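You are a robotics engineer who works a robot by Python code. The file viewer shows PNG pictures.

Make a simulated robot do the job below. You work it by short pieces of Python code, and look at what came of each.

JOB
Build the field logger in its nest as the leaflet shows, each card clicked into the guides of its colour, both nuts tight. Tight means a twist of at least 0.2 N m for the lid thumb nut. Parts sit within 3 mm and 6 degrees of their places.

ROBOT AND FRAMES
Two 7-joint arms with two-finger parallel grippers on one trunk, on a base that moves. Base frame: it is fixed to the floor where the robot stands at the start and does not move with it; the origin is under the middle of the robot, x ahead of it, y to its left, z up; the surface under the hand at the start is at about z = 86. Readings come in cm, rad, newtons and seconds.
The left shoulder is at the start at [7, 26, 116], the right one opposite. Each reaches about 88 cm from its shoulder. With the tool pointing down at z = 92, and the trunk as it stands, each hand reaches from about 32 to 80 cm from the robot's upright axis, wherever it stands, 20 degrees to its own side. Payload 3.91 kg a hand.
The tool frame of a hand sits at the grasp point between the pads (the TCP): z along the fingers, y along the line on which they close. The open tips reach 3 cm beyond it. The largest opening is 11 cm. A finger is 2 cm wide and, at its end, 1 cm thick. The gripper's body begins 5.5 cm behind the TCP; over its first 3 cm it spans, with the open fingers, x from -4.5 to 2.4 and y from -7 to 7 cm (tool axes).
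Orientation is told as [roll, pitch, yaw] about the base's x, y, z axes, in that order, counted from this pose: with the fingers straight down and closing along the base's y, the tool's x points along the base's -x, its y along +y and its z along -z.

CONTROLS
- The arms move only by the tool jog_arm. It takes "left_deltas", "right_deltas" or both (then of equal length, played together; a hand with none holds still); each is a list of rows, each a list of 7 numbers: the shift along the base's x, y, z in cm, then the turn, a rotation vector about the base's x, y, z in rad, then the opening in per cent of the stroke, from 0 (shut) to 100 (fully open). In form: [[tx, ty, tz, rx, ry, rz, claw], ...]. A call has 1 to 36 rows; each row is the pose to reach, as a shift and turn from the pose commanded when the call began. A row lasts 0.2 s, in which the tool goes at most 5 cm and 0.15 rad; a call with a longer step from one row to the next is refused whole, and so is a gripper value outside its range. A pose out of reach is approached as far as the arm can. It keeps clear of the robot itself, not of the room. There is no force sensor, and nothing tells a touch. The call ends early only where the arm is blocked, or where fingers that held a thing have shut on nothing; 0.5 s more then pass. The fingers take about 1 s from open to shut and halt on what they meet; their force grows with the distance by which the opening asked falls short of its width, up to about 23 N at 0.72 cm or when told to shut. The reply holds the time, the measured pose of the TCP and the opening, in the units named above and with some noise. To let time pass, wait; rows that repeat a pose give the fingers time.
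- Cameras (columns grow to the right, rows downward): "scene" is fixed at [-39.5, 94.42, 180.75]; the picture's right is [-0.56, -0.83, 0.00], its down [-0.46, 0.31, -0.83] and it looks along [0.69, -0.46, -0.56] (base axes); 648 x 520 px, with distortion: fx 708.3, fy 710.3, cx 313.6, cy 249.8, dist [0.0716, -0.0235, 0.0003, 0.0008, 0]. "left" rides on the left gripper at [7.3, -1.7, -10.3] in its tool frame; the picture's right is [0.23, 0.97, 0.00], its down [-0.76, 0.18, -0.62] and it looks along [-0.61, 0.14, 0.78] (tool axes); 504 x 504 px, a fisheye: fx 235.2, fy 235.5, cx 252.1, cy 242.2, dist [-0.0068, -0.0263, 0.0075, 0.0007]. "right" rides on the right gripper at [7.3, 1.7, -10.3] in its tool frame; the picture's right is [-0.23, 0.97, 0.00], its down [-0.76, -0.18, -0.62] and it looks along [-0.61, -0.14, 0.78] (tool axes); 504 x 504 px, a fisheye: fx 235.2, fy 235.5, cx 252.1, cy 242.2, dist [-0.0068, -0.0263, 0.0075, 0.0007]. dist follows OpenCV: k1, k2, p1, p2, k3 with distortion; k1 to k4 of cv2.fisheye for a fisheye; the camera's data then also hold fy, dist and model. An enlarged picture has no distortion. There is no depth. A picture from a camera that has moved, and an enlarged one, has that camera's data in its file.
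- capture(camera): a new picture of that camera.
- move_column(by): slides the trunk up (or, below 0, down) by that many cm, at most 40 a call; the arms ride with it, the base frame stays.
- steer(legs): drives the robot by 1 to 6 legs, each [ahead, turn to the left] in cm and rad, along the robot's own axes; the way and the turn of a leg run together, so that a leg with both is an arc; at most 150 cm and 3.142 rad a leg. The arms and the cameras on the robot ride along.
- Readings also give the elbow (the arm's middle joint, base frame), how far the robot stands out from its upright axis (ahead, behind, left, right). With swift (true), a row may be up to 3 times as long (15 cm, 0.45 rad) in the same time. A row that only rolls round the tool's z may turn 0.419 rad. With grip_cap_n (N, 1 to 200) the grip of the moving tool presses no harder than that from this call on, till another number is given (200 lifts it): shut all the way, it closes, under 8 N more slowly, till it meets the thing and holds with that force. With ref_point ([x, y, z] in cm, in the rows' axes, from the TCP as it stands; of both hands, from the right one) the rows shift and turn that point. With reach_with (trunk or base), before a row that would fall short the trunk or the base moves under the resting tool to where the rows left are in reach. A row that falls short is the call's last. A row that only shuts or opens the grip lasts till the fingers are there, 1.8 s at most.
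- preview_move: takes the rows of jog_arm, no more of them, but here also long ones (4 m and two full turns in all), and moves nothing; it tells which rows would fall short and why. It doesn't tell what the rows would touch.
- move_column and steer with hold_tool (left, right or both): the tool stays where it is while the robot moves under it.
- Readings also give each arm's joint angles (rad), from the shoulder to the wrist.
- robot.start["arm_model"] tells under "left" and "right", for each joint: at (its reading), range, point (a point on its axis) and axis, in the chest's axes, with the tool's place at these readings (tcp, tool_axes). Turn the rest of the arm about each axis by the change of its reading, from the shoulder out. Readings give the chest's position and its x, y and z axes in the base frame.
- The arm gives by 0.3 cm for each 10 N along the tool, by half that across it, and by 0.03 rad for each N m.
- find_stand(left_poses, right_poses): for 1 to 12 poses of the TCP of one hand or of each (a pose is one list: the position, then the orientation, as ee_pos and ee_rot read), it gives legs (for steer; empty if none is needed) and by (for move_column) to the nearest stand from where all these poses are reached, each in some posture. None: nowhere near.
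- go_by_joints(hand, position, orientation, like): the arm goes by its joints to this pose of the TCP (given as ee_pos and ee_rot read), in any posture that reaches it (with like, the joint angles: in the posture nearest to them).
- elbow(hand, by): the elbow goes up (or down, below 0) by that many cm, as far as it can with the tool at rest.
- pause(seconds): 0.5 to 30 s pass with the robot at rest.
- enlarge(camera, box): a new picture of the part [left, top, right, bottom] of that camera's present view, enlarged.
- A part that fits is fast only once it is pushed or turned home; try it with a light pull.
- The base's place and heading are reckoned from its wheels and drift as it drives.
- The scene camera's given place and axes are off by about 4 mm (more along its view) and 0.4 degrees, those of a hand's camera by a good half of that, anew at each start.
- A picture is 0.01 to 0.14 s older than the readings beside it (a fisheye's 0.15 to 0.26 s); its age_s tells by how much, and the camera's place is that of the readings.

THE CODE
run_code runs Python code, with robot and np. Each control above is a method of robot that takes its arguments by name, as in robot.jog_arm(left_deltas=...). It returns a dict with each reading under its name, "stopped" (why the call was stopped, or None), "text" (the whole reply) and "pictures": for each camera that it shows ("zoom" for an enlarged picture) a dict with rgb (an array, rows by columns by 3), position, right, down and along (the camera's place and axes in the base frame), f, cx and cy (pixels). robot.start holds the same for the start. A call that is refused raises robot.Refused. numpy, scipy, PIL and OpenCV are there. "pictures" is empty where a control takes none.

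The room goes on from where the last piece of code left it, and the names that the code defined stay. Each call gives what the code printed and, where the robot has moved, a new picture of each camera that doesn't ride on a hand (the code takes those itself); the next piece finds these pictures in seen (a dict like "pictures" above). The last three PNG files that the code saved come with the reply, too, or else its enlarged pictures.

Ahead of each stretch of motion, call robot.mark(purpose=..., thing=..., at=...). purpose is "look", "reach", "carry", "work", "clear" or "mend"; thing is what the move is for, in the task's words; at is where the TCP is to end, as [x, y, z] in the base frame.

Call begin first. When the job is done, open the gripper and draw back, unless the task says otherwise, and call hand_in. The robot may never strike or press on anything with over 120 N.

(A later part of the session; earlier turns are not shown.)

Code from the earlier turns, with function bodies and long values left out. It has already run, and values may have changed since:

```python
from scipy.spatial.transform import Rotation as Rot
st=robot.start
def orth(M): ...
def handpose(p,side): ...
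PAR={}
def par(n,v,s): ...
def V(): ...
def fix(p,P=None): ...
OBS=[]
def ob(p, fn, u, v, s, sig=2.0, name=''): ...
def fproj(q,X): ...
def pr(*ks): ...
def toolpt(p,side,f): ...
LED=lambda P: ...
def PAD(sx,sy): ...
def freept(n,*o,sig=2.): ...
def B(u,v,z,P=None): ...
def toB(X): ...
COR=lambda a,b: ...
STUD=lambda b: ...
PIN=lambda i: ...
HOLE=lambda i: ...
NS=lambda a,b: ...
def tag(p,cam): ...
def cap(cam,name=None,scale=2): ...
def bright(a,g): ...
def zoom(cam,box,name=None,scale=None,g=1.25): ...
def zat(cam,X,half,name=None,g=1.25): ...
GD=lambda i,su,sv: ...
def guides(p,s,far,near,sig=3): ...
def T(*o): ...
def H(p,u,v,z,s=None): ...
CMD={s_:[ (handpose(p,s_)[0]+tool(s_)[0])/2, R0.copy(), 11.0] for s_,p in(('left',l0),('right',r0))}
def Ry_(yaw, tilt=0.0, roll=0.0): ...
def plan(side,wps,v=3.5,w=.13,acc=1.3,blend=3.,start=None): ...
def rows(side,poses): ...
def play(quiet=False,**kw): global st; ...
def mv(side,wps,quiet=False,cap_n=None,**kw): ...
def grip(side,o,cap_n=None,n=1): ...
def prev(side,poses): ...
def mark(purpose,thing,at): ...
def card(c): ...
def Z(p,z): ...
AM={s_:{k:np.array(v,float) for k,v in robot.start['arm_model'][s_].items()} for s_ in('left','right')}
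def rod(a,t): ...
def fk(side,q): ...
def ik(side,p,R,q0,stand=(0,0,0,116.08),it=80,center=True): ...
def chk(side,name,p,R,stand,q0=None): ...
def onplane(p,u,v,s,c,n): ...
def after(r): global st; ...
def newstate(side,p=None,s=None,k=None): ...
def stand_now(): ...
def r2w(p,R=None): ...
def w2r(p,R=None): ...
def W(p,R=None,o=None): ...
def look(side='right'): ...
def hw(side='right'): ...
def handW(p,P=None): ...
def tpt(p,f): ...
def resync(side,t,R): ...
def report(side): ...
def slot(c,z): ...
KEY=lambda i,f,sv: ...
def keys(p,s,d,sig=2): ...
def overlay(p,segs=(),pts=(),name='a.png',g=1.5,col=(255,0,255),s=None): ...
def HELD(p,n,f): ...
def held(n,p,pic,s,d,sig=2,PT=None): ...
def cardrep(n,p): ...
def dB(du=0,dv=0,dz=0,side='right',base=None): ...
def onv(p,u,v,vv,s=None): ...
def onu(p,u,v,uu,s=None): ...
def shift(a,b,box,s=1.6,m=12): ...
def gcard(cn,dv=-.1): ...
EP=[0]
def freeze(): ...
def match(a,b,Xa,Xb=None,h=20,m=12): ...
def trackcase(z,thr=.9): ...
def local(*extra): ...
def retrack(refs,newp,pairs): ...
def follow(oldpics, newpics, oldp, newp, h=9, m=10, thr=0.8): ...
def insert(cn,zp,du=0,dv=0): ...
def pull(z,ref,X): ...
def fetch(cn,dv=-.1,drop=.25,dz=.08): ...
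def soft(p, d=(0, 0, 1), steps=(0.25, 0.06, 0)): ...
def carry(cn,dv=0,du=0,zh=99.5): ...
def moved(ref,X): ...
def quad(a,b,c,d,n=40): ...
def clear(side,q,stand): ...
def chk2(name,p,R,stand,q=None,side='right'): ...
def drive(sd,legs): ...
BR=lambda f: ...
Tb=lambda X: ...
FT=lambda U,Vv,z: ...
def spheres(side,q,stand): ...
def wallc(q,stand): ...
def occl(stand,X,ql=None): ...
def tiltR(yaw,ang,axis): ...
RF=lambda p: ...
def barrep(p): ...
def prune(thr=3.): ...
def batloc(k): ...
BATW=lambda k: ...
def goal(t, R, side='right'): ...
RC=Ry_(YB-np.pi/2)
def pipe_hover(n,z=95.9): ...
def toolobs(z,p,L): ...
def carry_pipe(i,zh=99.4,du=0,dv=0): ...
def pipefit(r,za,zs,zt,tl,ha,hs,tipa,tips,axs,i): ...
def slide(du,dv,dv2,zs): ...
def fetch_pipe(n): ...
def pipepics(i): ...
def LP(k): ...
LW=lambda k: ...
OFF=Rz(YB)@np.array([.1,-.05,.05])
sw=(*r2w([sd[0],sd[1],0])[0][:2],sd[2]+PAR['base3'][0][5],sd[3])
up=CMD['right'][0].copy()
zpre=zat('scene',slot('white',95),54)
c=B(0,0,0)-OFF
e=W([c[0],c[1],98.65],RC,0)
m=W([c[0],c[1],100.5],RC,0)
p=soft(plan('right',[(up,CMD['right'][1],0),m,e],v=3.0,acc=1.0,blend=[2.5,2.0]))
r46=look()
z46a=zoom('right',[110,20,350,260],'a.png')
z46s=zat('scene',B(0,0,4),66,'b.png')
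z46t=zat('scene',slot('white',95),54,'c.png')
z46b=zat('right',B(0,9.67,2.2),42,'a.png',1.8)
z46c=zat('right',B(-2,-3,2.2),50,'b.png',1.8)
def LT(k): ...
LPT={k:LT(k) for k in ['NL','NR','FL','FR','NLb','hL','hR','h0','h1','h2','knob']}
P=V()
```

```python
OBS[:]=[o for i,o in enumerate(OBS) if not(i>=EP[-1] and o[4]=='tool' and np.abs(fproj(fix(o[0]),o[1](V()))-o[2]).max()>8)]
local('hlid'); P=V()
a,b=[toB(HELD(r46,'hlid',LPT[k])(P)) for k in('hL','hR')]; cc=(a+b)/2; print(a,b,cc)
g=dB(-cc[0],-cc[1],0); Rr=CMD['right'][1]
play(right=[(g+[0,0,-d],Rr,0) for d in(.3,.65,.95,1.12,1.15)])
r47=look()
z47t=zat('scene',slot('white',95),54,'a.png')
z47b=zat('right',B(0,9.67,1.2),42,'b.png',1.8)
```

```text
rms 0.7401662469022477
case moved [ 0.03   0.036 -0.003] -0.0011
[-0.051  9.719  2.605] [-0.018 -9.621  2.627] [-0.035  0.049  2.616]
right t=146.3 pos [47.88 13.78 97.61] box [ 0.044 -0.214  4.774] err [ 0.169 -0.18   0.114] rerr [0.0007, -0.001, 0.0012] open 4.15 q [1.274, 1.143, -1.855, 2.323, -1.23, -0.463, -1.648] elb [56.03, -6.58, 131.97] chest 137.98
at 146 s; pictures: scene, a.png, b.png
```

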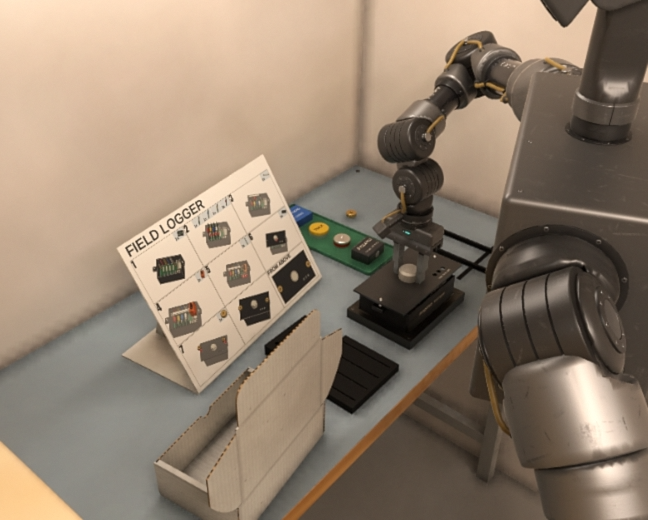

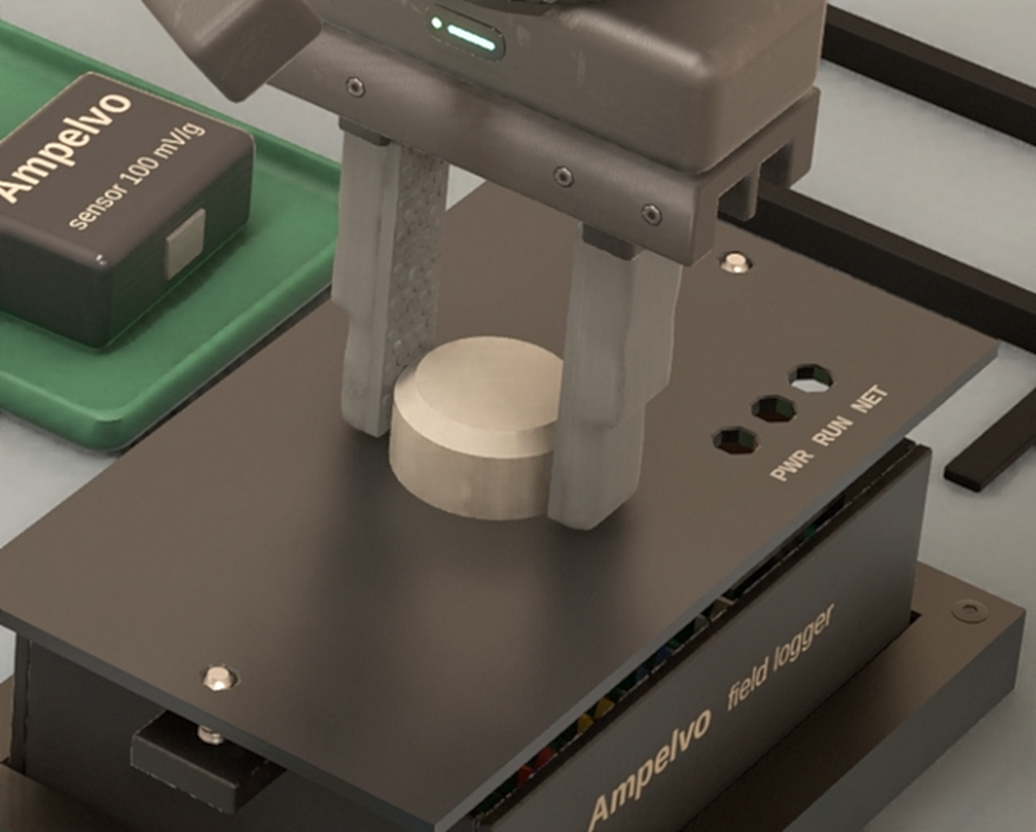

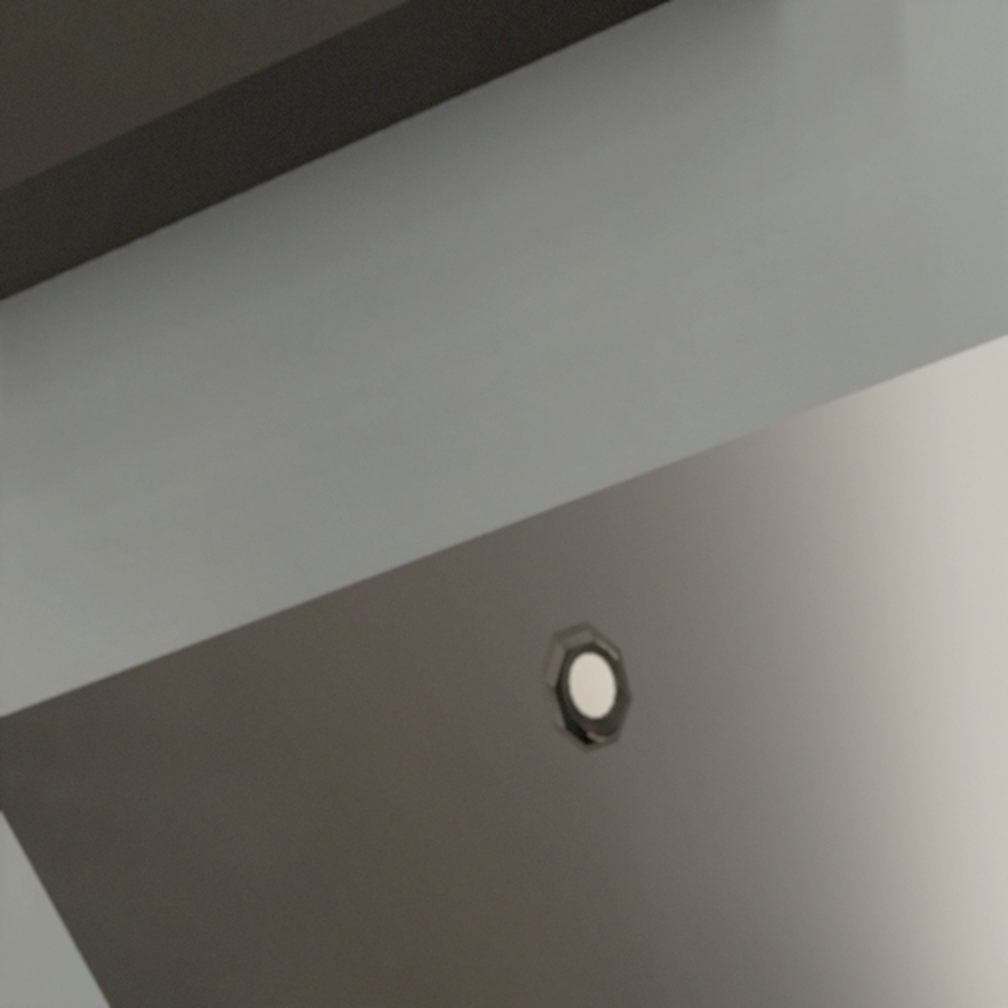

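```python
g=CMD['right'][0].copy()
play(right=[(g+[0,0,-d],Rr,0) for d in(.35,.7,1.0,1.25,1.38)])
r48=look()
z48t=zat('scene',slot('white',95),54,'a.png')
z48s=zat('scene',B(0,0,0),66,'b.png')
z48b=zat('right',B(0,9.67,1.0),42,'c.png',1.8)
```

```text
right t=147.5 pos [47.74 13.83 96.26] box [-0.076 -0.127  3.424] err [ 0.029 -0.13   0.144] rerr [0.0007, -0.001, 0.0012] open 4.15 q [1.241, 1.136, -1.857, 2.29, -1.197, -0.482, -1.682] elb [56.21, -6.71, 131.34] chest 138.09
at 148 s; pictures: scene, a.png, b.png, c.png
```

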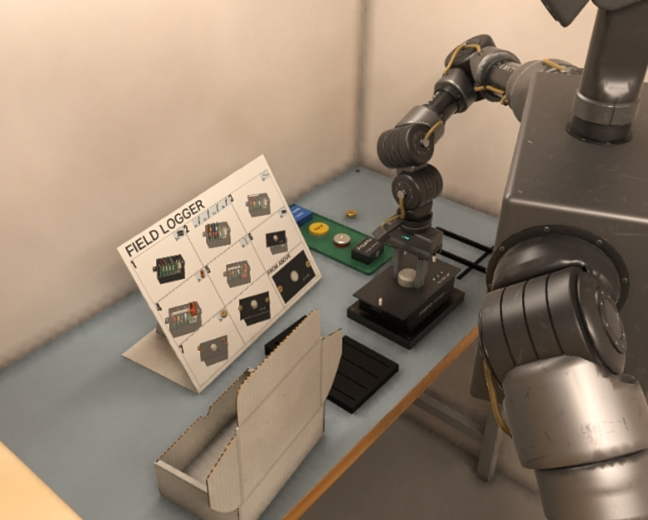

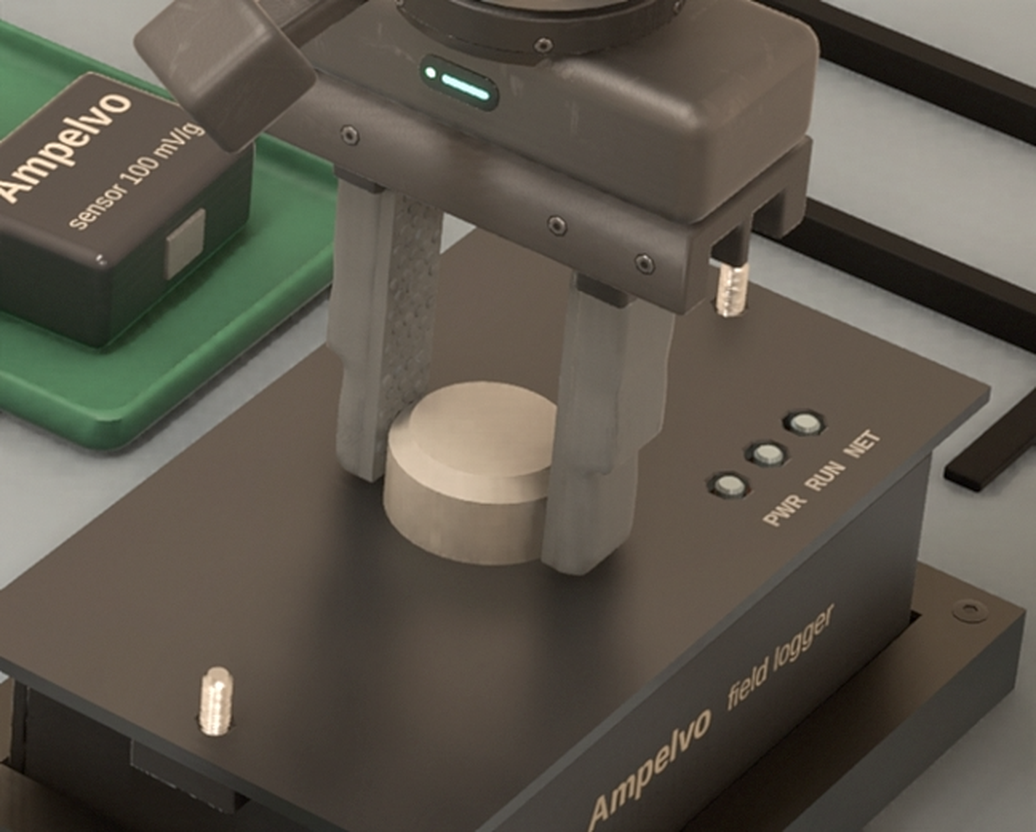

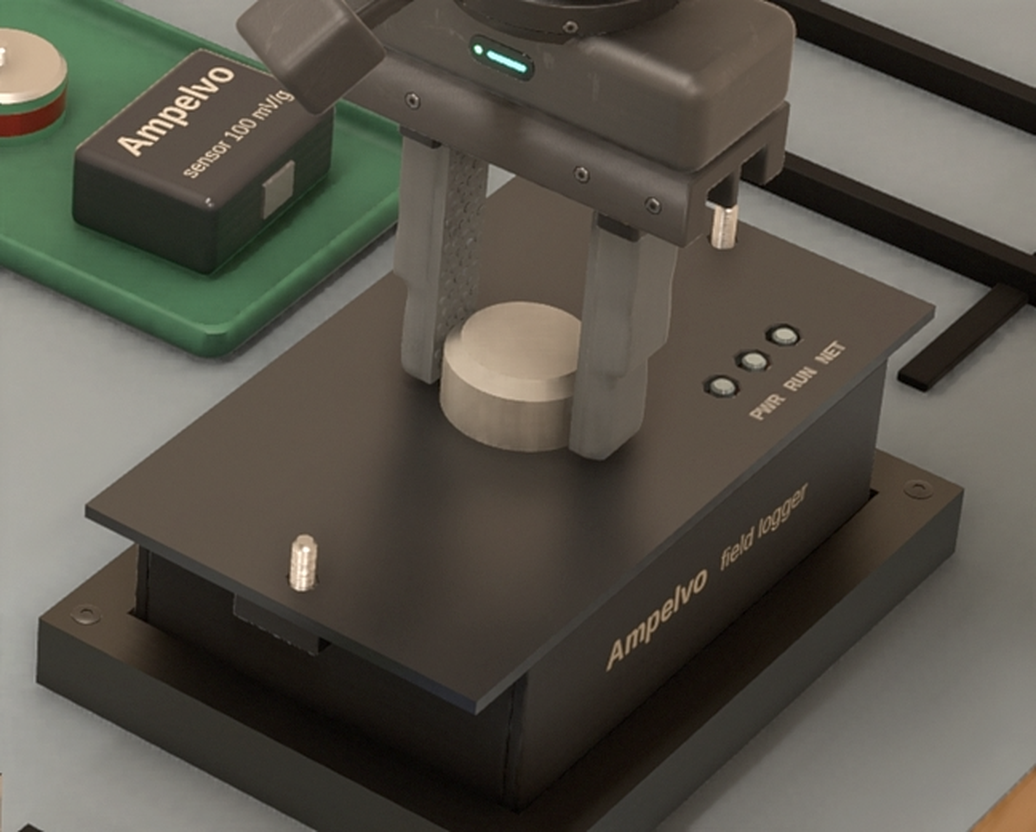

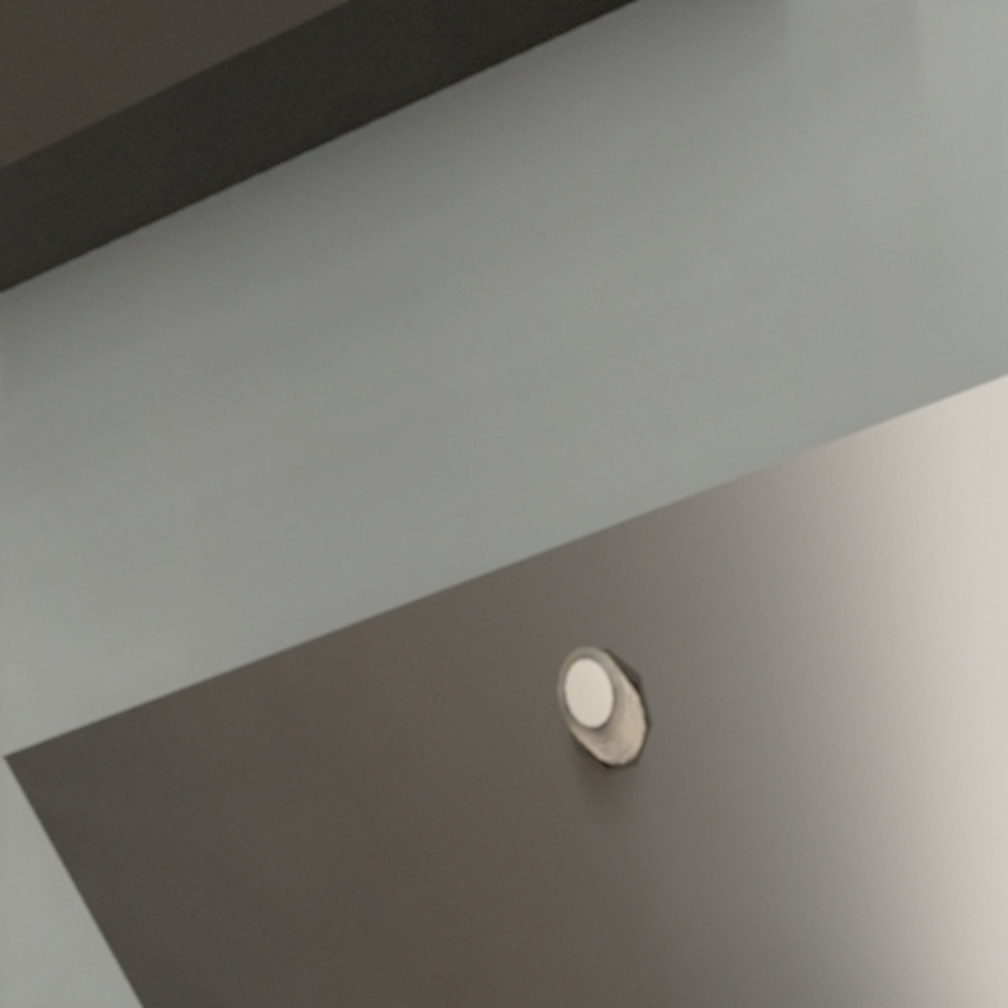

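```python
held('hlid',r48,z48s,1.6,dict(NL=(477,704),FL=(85,506),NR=(935,307),h0=(722,385),h1=(753,360),h2=(783,335)),PT=LPT,sig=1.5)
toolobs(z48s,r48,[(654,205),(582,174),(413,100),None,(478,49)])
toolobs(z48t,r48,[(644,263),(557,225),(350,134),None,(430,73)])
ob(z48b,STUD(1),589,693,2,3,'studL')
local(); P=V()
for k in ['hL','hR','NL','NR','FL','FR']: print(k,toB(HELD(r48,'hlid',LPT[k])(P)))
zn2=zat('scene',PAR['nut2'][0],40,'a.png')
print(sw)
print(st['text'])
```

```text
rms 0.7386864372594902
case moved [ 0.03   0.033 -0.003] -0.001
hL [-0.059  9.727  0.394]
hR [-0.016 -9.613  0.414]
NL [-5.996 10.758  0.383]
NR [ -5.949 -10.67    0.406]
FL [ 5.874 10.784  0.402]
FR [  5.921 -10.644   0.425]
(np.float64(0.14387846343225236), np.float64(24.302501338355885), np.float64(0.6594256654103714), 138.1)
clock: 147.5
left_ee_pos: [-13.63, 63.16, 72.11]
left_ee_rot: [-0.001, 0.0, 0.666]
left_opening: 11.0
left_joint angles: [-0.602, 0.658, -0.225, 1.737, -0.588, -0.852, 1.061]
left_elbow: [-35.16, 58.48, 111.23]
right_ee_pos: [47.74, 13.83, 96.26]
right_ee_rot: [0.001, 0.001, -1.282]
right_opening: 4.15
right_joint angles: [1.241, 1.136, -1.857, 2.29, -1.197, -0.482, -1.682]
right_elbow: [56.21, -6.71, 131.34]
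right joints allow a turn about the tool's z of: [4.538, -1.222]
trunk travel left (down, up): [-89.0, 5.0]
robot x, y, heading: [0.68, 24.7, 0.667]
stands out: [39.9, 28.4, 56.4, 66.2]
chest position: [0.58, 24.81, 138.09]
chest axes: [[0.7854, 0.619, 0.0004], [-0.619, 0.7854, -0.0002], [-0.0004, -0.0001, 1.0]]
at 148 s; pictures: a.png
```

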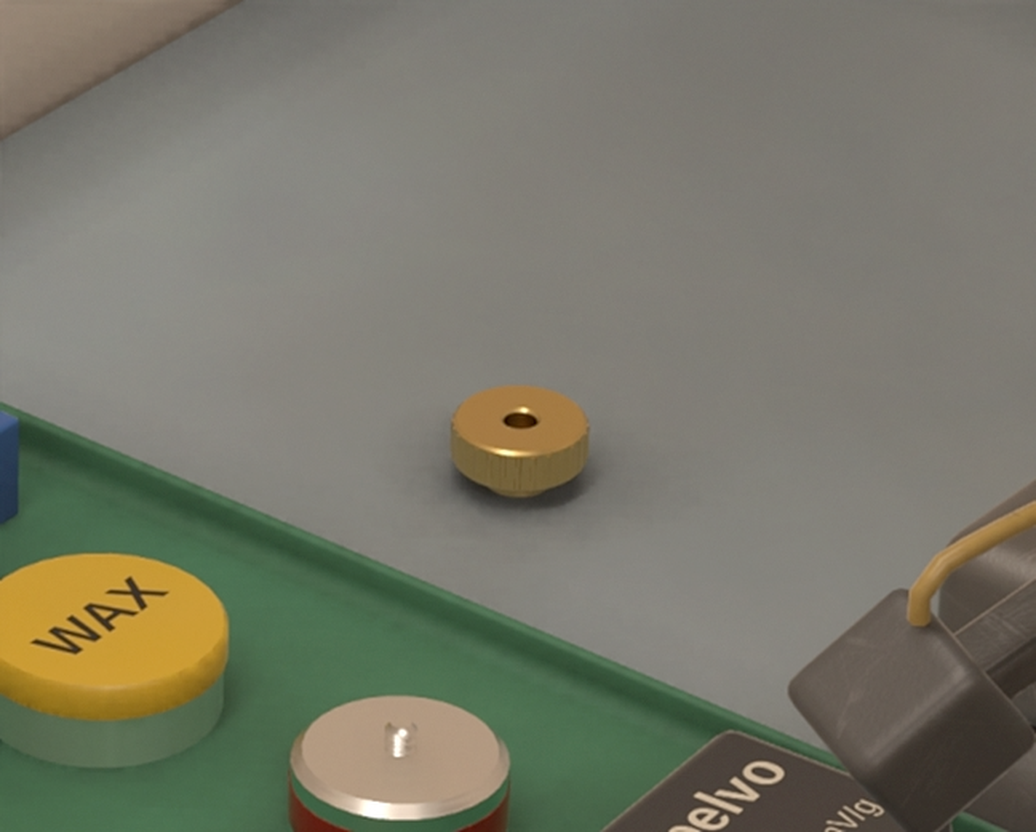

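```python
q0=np.array(st['right_joint angles']); n2=PAR['nut2'][0]
print(AM['right']['range'])
print(Z(n2,89.15),H(zn2,520/1.6,420/1.6,87.35))
for h in (136,135,134,133,132):
    s_=(*sw[:3],h); print(h)
    chk('right','nut2',Z(n2,89.15),Ry_(-.7),s_,q0)
    for nm,X in [('L',B(0,9.67,7.0)),('R',B(0,-9.67,7.0)),('C',B(0,0,7))]:
        chk('right',nm,X,Ry_(-.7),s_,q0)
```

```text
[[-1.152  2.967]
 [-0.401  2.566]
 [-2.566  2.566]
 [ 0.035  2.513]
 [-1.466  1.466]
 [-2.007  2.007]
 [-3.002  3.002]]
[83.49   0.911 89.15 ] [90.399  0.704 87.35 ]
136
  right nut2      err 1.50 margin 0.00 [ 1.19  0.72 -2.57  0.29 -0.48  0.93 -3.  ] [ 57.   5. 123.]
  right L         err 0.00 margin 0.13 [ 1.65  0.74 -2.19  2.38 -1.12 -0.35 -1.81] [ 60.   8. 137.]
  right R         err 0.00 margin 0.18 [ 1.42  1.49 -1.87  2.34 -1.25 -0.31 -2.56] [ 49. -18. 134.]
  right C         err 0.00 margin 0.10 [ 1.64  1.11 -2.16  2.42 -1.18 -0.37 -2.13] [ 57.  -6. 136.]
135
  right nut2      err 2.38 margin 0.00 [ 1.27  0.76 -2.57  0.41 -0.51  0.87 -3.  ] [ 58.   5. 124.]
  right L         err 0.00 margin 0.11 [ 1.69  0.74 -2.19  2.4  -1.12 -0.33 -1.79] [ 60.   8. 137.]
  right R         err 0.00 margin 0.16 [ 1.47  1.5  -1.87  2.36 -1.28 -0.29 -2.54] [ 49. -18. 133.]
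  right C         err 0.00 margin 0.08 [ 1.68  1.11 -2.18  2.44 -1.19 -0.35 -2.11] [ 57.  -6. 135.]
134
  right nut2      err 3.21 margin 0.00 [ 1.32  0.78 -2.57  0.48 -0.53  0.84 -3.  ] [ 58.   4. 125.]
  right L         err 0.00 margin 0.09 [ 1.72  0.74 -2.2   2.42 -1.12 -0.3  -1.77] [ 59.   8. 137.]
  right R         err 0.00 margin 0.14 [ 1.51  1.51 -1.87  2.38 -1.32 -0.26 -2.52] [ 49. -19. 133.]
  right C         err 0.00 margin 0.05 [ 1.73  1.12 -2.2   2.46 -1.2  -0.32 -2.09] [ 57.  -6. 135.]
133
  right nut2      err 4.01 margin 0.00 [ 1.37  0.79 -2.57  0.53 -0.55  0.81 -3.  ] [ 59.   4. 125.]
  right L         err 0.00 margin 0.07 [ 1.76  0.73 -2.2   2.44 -1.12 -0.28 -1.76] [ 59.   8. 137.]
  right R         err 0.00 margin 0.11 [ 1.56  1.52 -1.87  2.4  -1.35 -0.23 -2.5 ] [ 49. -19. 132.]
  right C         err 0.00 margin 0.04 [ 1.78  1.12 -2.21  2.48 -1.21 -0.29 -2.07] [ 57.  -6. 135.]
132
  right nut2      err 4.79 margin 0.00 [ 1.42  0.81 -2.57  0.58 -0.57  0.8  -3.  ] [ 59.   4. 125.]
  right L         err 0.00 margin 0.06 [ 1.8   0.73 -2.21  2.46 -1.12 -0.25 -1.74] [ 59.   7. 137.]
  right R         err 0.00 margin 0.08 [ 1.6   1.52 -1.87  2.41 -1.39 -0.2  -2.48] [ 48. -19. 131.]
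  right C         err 0.00 margin 0.02 [ 1.82  1.12 -2.22  2.5  -1.22 -0.26 -2.06] [ 57.  -7. 135.]
at 148 s; pictures: none, as the robot has not moved
```

```python
print(H(zn2,520,420,87.35))
for h in (138,137,136,135,134):
    s_=(*sw[:3],h); print(h)
    for y in(-1.29,-1.6):
        q=q0
        for f in np.linspace(0,1,8)[1:]:
            X=B(0,0,7)*(1-f)+Z(n2,89.15)*f; q,e_,m_,el=ik('right',X,Ry_(y),q,s_)
        print('  ',y,round(e_,2),np.round(q,2),np.round(el))
```

```text
[83.35   1.043 87.35 ]
138
   -1.29 6.12 [ 1.07  0.7  -2.57  0.15 -0.18  1.04 -2.14] [ 56.   5. 121.]
   -1.6 6.12 [ 1.07  0.7  -2.57  0.15 -0.18  1.04 -1.83] [ 56.   5. 121.]
137
   -1.29 2.62 [ 1.11  0.69 -2.57  0.17 -0.38  1.01 -2.33] [ 56.   6. 121.]
   -1.6 2.62 [ 1.11  0.69 -2.57  0.17 -0.38  1.01 -2.02] [ 56.   6. 121.]
136
   -1.29 0.48 [ 1.17  0.71 -2.57  0.24 -0.5   0.95 -2.45] [ 57.   6. 122.]
   -1.6 0.46 [ 1.17  0.71 -2.57  0.24 -0.5   0.95 -2.14] [ 57.   6. 122.]
135
   -1.29 0.0 [ 1.22  0.73 -2.54  0.3  -0.59  0.9  -2.53] [ 57.   5. 122.]
   -1.6 0.0 [ 1.21  0.73 -2.54  0.29 -0.59  0.91 -2.23] [ 57.   6. 122.]
134
   -1.29 0.0 [ 1.26  0.74 -2.5   0.34 -0.66  0.87 -2.6 ] [ 58.   5. 123.]
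   -1.6 0.0 [ 1.25  0.74 -2.5   0.32 -0.67  0.87 -2.3 ] [ 58.   5. 122.]
at 148 s; pictures: none, as the robot has not moved
```

```python
n2=np.array([83.40,1.0,87.35])
RN=Ry_(-1.45)
c0=CMD['right'][0].copy(); R_=CMD['right'][1]
rel=[(c0+[0,0,.25],R_,5.6)]
e=W(Z(n2,96.3)-OFF,RN,5.0)
p1=plan('right',[(c0+[0,0,4.3],R_,5.6),e],start=rel[0],blend=1.5)
prev('right',rel+p1)
print(np.array([toB(r2w(x[0])[0]) for x in p1]).round(2))
```

```text
every row is in reach
[[ -0.07   0.01   4.39]
 [ -0.04  -0.01   6.46]
 [  2.23  -1.58   7.27]
 [  4.92  -3.44   6.92]
 [  7.61  -5.3    6.56]
 [ 10.3   -7.15   6.2 ]
 [ 12.99  -9.01   5.84]
 [ 15.68 -10.87   5.48]
 [ 18.37 -12.73   5.12]
 [ 21.06 -14.59   4.77]
 [ 23.75 -16.45   4.41]
 [ 26.43 -18.3    4.05]
 [ 29.03 -20.1    3.7 ]
 [ 30.63 -21.2    3.49]
 [ 31.23 -21.62   3.41]]
at 148 s; pictures: scene
```

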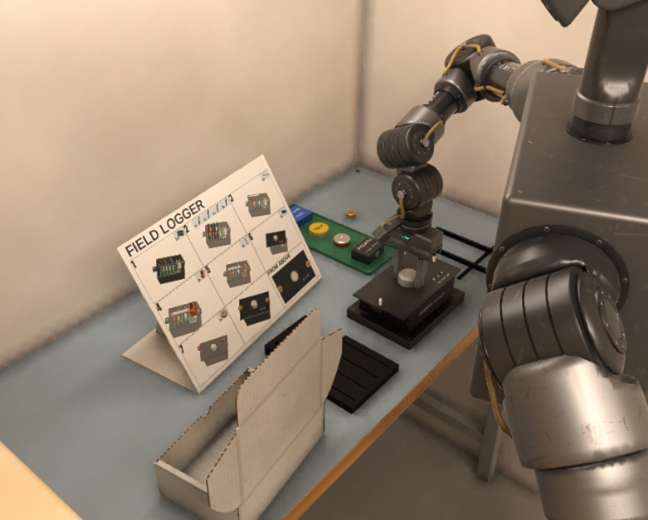

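```python
mark('clear','lid',c0+[0,0,.25])
play(right=[(c0,R_,5.6)],quiet=True)
mark('reach','thumb nut',W(Z(n2,89.15))[0])
p1=plan('right',[(c0+[0,0,4.5],R_,5.6),e],blend=1.5)
play(right=p1)
keep=[CMD['right'][0].copy(),CMD['right'][1].copy(),CMD['right'][2]]
after(robot.move_column(by=-4))
print(CMD['right'][0]-(keep[0]-[0,0,4]))
r49=look()
z49s=zat('scene',n2+[0,0,5],50,'a.png')
z49a=zat('right',n2,60,'b.png')
```

```text
right t=151.8 pos [84.05  1.99 96.15] box [ 31.408 -21.743   3.333] err [ 0.208 -0.071 -0.078] rerr [0.0041, 0.0033, 0.0014] open 5.06 q [1.311, 0.756, -2.358, 0.307, -0.92, 0.799, -2.688] elb [59.11, 6.49, 128.33] chest 138.0
clock: 152.9
left_ee_pos: [-13.52, 63.1, 68.16]
left_ee_rot: [-0.001, 0.0, 0.666]
left_opening: 11.0
left_joint angles: [-0.602, 0.66, -0.223, 1.74, -0.592, -0.853, 1.063]
left_elbow: [-35.73, 57.98, 107.24]
right_ee_pos: [83.93, 1.96, 92.12]
right_ee_rot: [-0.003, 0.003, -1.441]
right_opening: 5.06
right_joint angles: [1.311, 0.756, -2.349, 0.309, -0.927, 0.791, -2.695]
right_elbow: [58.93, 6.23, 124.12]
trunk travel left (down, up): [-85.0, 9.0]
robot x, y, heading: [0.68, 24.7, 0.668]
stands out: [59.1, 28.4, 56.5, 74.5]
chest position: [0.64, 24.78, 133.89]
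chest axes: [[0.7853, 0.6191, 0.0002], [-0.6191, 0.7853, 0.0], [-0.0001, -0.0001, 1.0]]
[ 0.088 -0.101 -0.108]
at 153 s; pictures: scene, a.png, b.png
```

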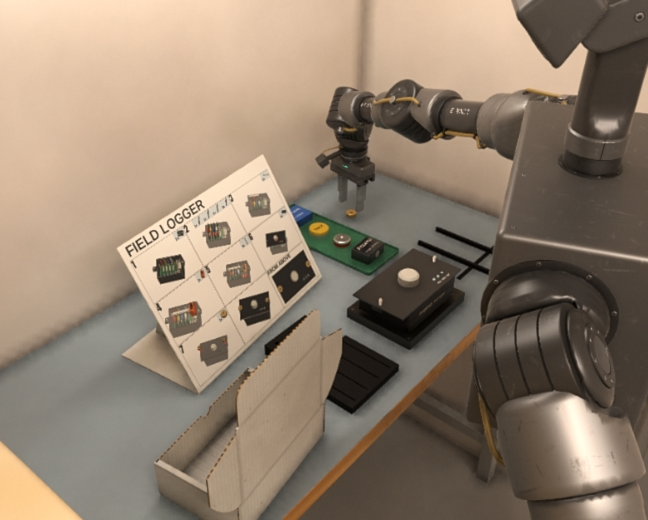

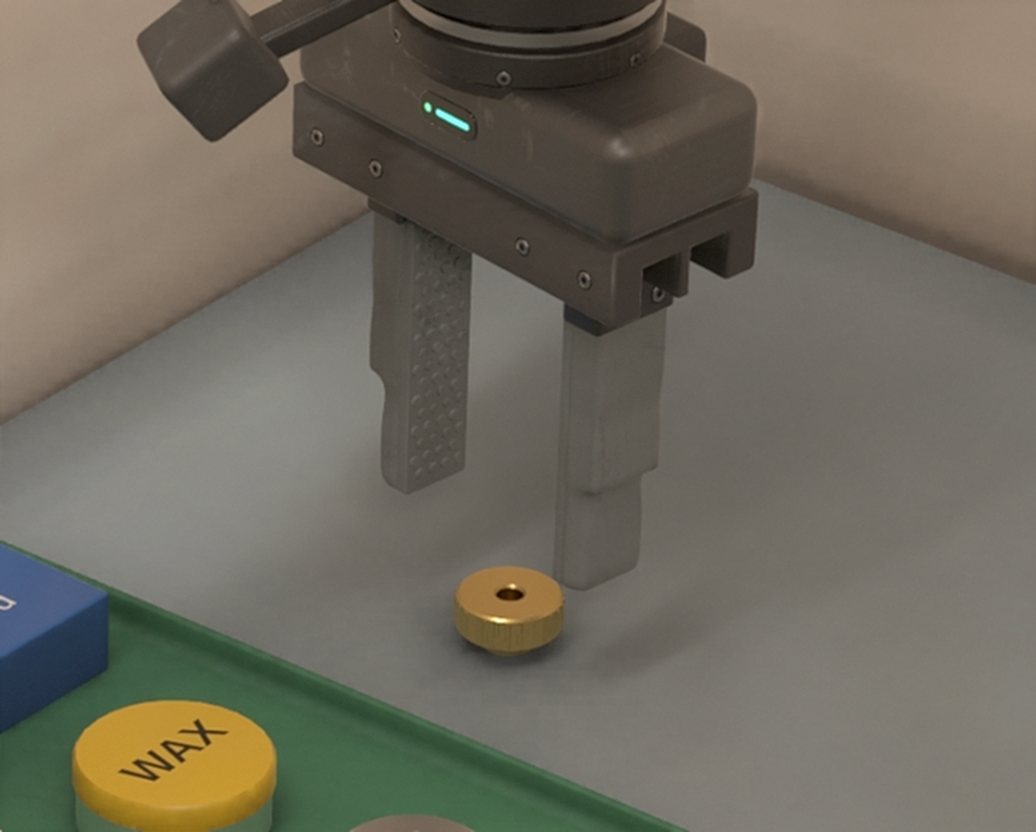

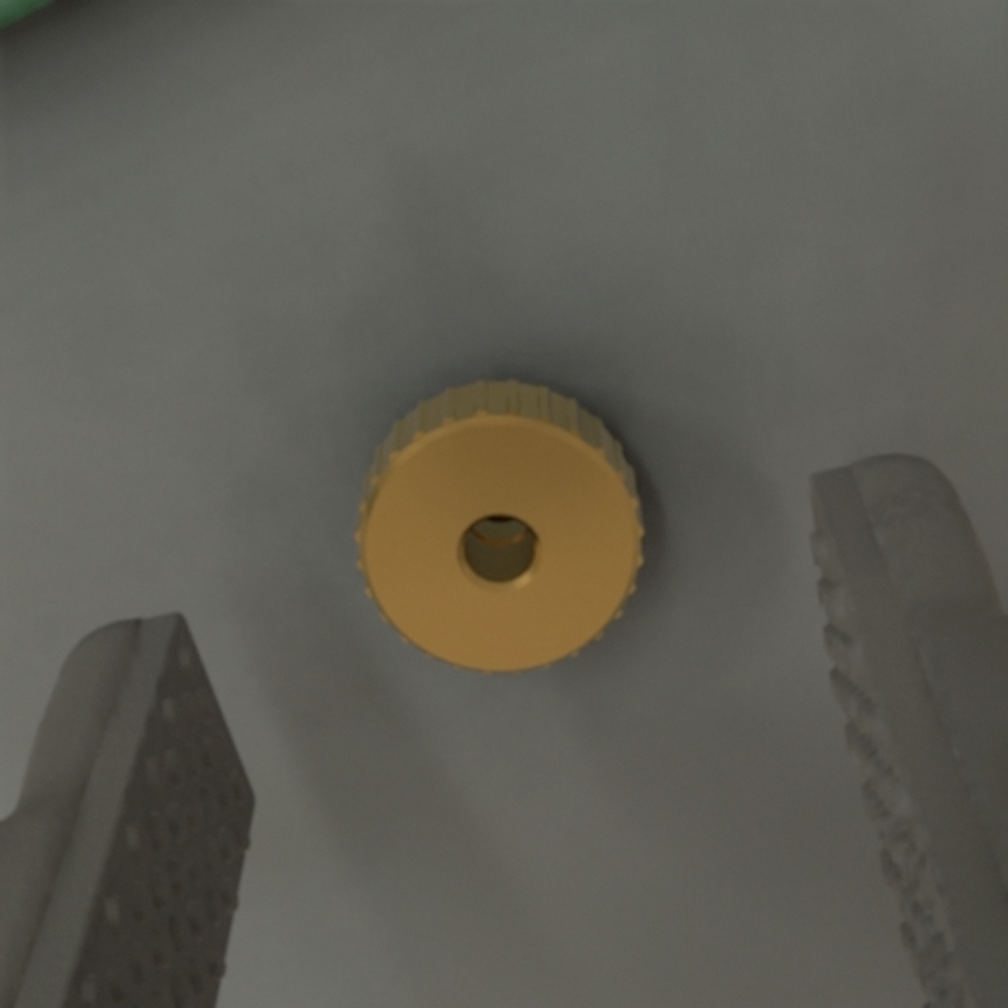

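```python
z49a=zat('right',n2,60,'b.png')
toolobs(z49s,r49,[(584,279),(522,246),(376,168),(317,136),(427,107)])
par('nut2b',n2,5.)
ob(z49s,'nut2b',510,593,1.6,1.2); ob(zn2,'nut2b',520,419,1.6,1.5); ob(z49a,'nut2b',499,551,2,2)
local('nut2b'); pr('nut2b')
t,R=handW(r49); print(t,R.T@(PAR['nut2b'][0]-t),Rot.from_matrix(R@RN.T).as_rotvec().round(4).tolist())
print([H(z49a,u,v,PAR['nut2b'][0][2])-PAR['nut2b'][0] for u,v in[(360,548),(640,548),(499,417),(499,672),(462,551),(536,551)]])
```

```text
rms 0.7291747372260714
case moved [ 0.03   0.033 -0.003] -0.001
nut2b [83.3779, 0.976, 87.3615] +- [0.0497, 0.0438, 0.0461]
[83.527  1.016 92.222] [-0.027 -0.141  4.86 ] [0.001, 0.0025, 0.0006]
[array([-1.282,  0.143,  0.   ]), array([ 1.291, -0.141,  0.   ]), array([0.14 , 1.253, 0.   ]), array([-0.155, -1.303,  0.   ]), array([-0.349,  0.009,  0.   ]), array([ 0.332, -0.066,  0.   ])]
at 153 s; pictures: b.png
```

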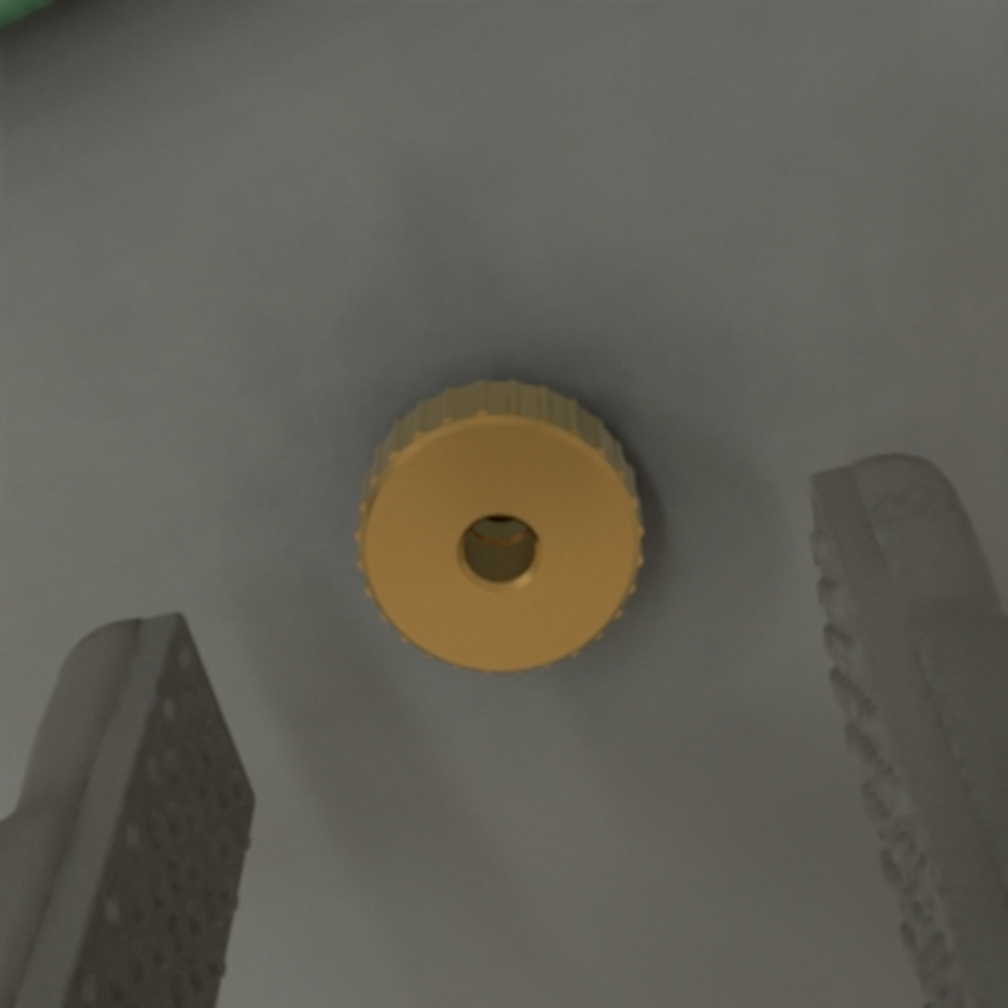

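```python
n2=PAR['nut2b'][0].copy()
g,Rg=goal(Z(n2,89.2),RN); Rk=CMD['right'][1]
p=plan('right',[(g,Rk,5.0)],v=1.5)
prev('right',p)
play(right=p+[(g,Rk,0)])
r50=look()
z50s=zat('scene',n2+[0,0,5],50,'a.png')
z50a=zat('right',n2,60,'b.png')
```

```text
every row is in reach
right t=154.8 pos [83.87  1.91 89.19] box [ 31.214 -21.773  -3.627] err [ 0.09  -0.011  0.092] rerr [0.0, 0.0, 0.0] open 2.47 q [1.229, 0.73, -2.438, 0.272, -0.75, 0.871, -2.536] elb [58.46, 6.77, 121.89] chest 133.89
at 155 s; pictures: scene, a.png, b.png
```

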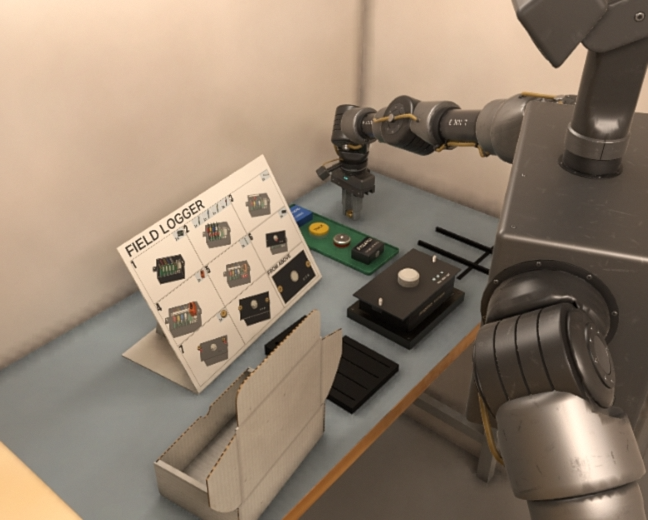

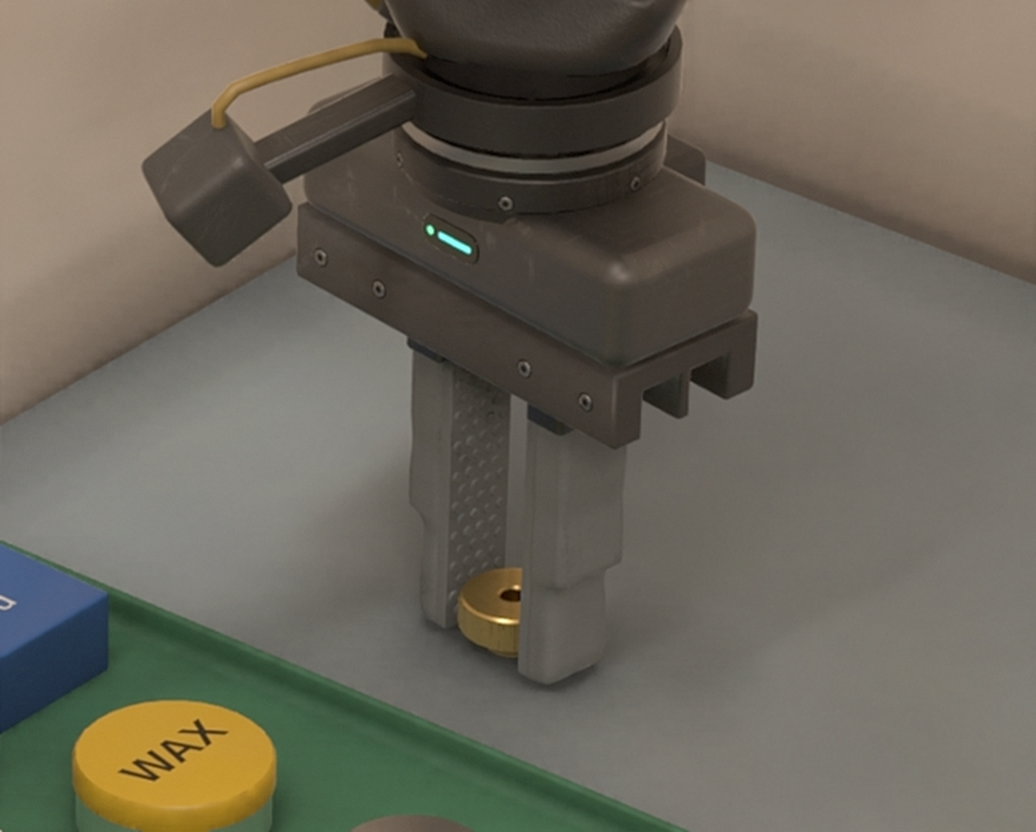

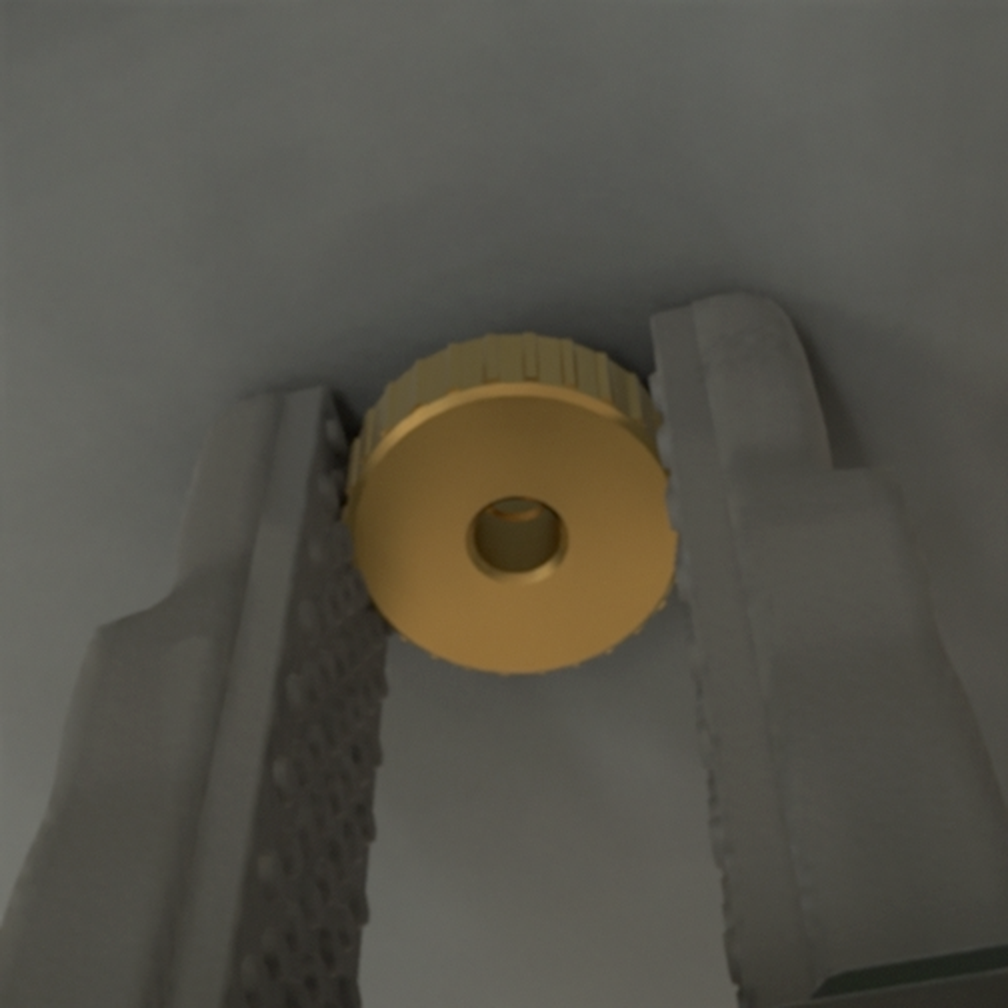

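```python
NP={'top':lambda P:(0,0,0)}
par('hn2',[0,0,1.84,0,0,0],[.3,.1,.2,1e-3,1e-3,1e-3])
toolobs(z50s,r50,[(585,401),(524,369),(379,289),(320,257),(430,230)])
held('hn2',r50,z50a,2,dict(top=(517,540)),PT=NP)
held('hn2',r50,z50s,1.6,dict(top=(514,595)),PT=NP)
local('hn2'); pr('hn2'); t,R=handW(r50); print(t,HELD(r50,'hn2',NP['top'])(V()))
c0=CMD['right'][0].copy()
RS=Ry_(.2)
e=W(B(0,9.67,6.15),RS,0)
p=soft(plan('right',[(c0+[0,0,7.5],Rk,0),W(B(7,2.6,7.0),Ry_(-.15),0),e],blend=[4,4]))
prev('right',p);print(np.array([toB(r2w(x[0])[0]) for x in p]).round(2))
zl=zat('scene',B(0,0,0),66,'a.png')
```

```text
rms 0.6935550162562014
case moved [ 0.03   0.033 -0.003] -0.001
hn2 [-0.0944, -0.0032, 1.8006, 0.0, 0.0, 0.0] +- [0.0397, 0.0158, 0.0601, 0.001, 0.001, 0.001]
[83.368  0.942 89.076] [83.373  0.85  87.276]
every row is in reach
[[ 31.13 -21.74  -2.85]
 [ 31.13 -21.74  -0.73]
 [ 30.68 -21.28   2.5 ]
 [ 29.1  -19.69   3.97]
 [ 28.2  -18.77   4.17]
 [ 25.88 -16.44   4.48]
 [ 23.57 -14.11   4.79]
 [ 21.25 -11.77   5.1 ]
 [ 18.94  -9.44   5.41]
 [ 16.62  -7.1    5.72]
 [ 14.31  -4.77   6.02]
 [ 11.99  -2.44   6.33]
 [  9.73  -0.16   6.64]
 [  8.7    0.89   6.75]
 [  6.55   3.06   6.82]
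 [  4.19   5.44   6.66]
 [  1.92   7.73   6.38]
 [  0.52   9.14   6.21]
 [ -0.     9.67   6.4 ]
 [ -0.     9.67   6.21]
 [ -0.     9.67   6.15]]
at 155 s; pictures: scene, a.png
```

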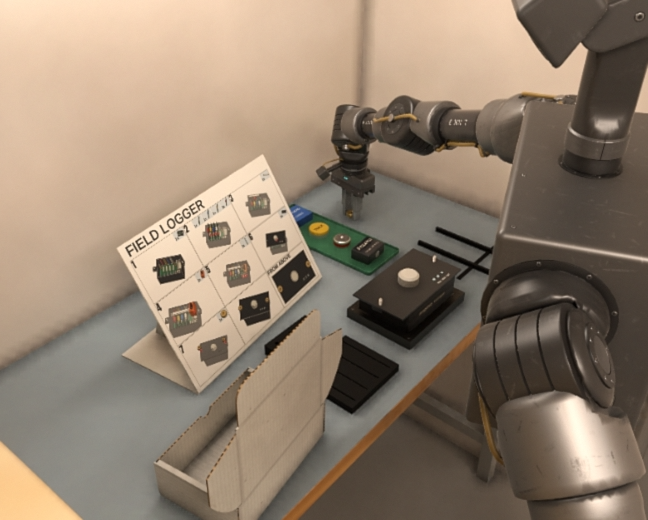

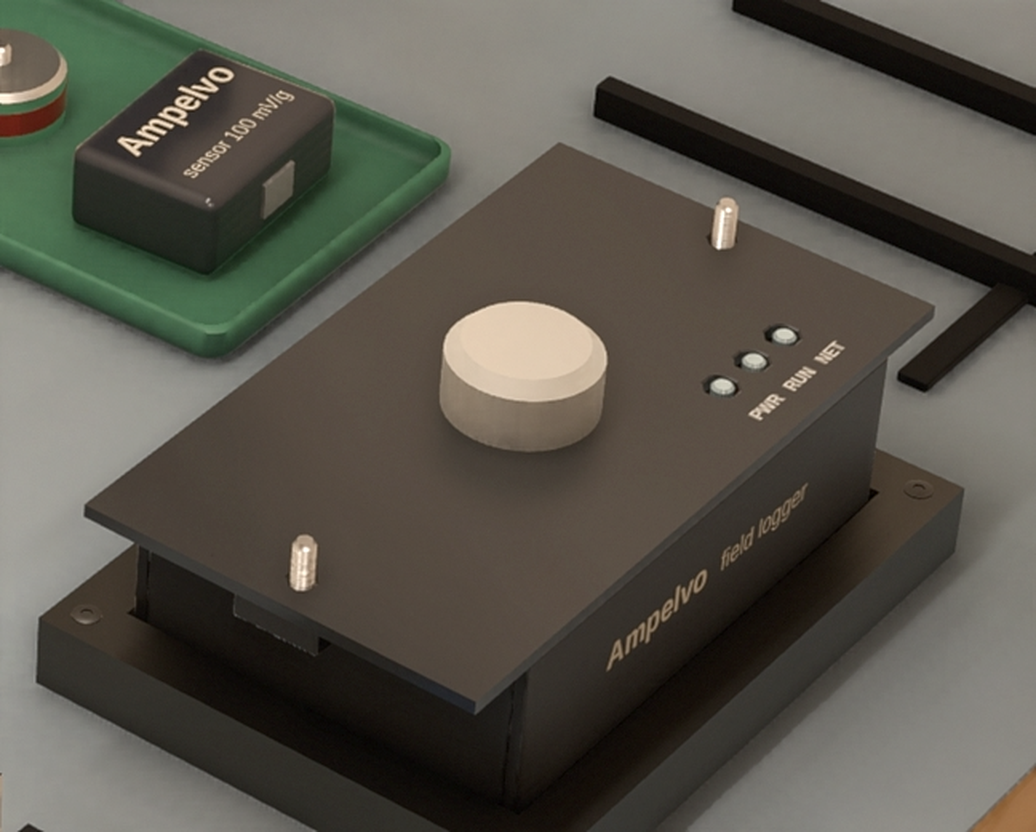

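```python
tgt=B(0,9.67,6.15)-RS@np.array([-.09,0,0])
e=W(tgt,RS,0); u1=c0+[0,0,7.5]; dd=u1-e[0]; dd/=np.linalg.norm(dd)
p=soft(plan('right',[(u1,Rk,0),e],blend=4),d=dd)
mark('carry','thumb nut',W(B(0,9.67,4))[0])
play(right=p)
print(st['right joints allow a turn about the tool\'s z of'])
r51=look()
z51s=zat('scene',B(0,9.67,6.5),54,'a.png')
z51a=zat('right',B(0,9.67,3),60,'b.png')
z51b=zat('right',B(-1,6,0),130,'c.png')
```

```text
right t=159.2 pos [45.18 23.14 99.16] box [0.099 9.532 6.319] err [ 0.222 -0.086  0.169] rerr [0.0056, -0.0001, -0.0036] open 2.47 q [1.648, 0.775, -2.098, 2.424, -1.197, -0.314, -2.674] elb [60.19, 7.35, 134.65] chest 133.67
[5.585, -0.349]
at 159 s; pictures: scene, a.png, b.png, c.png
```

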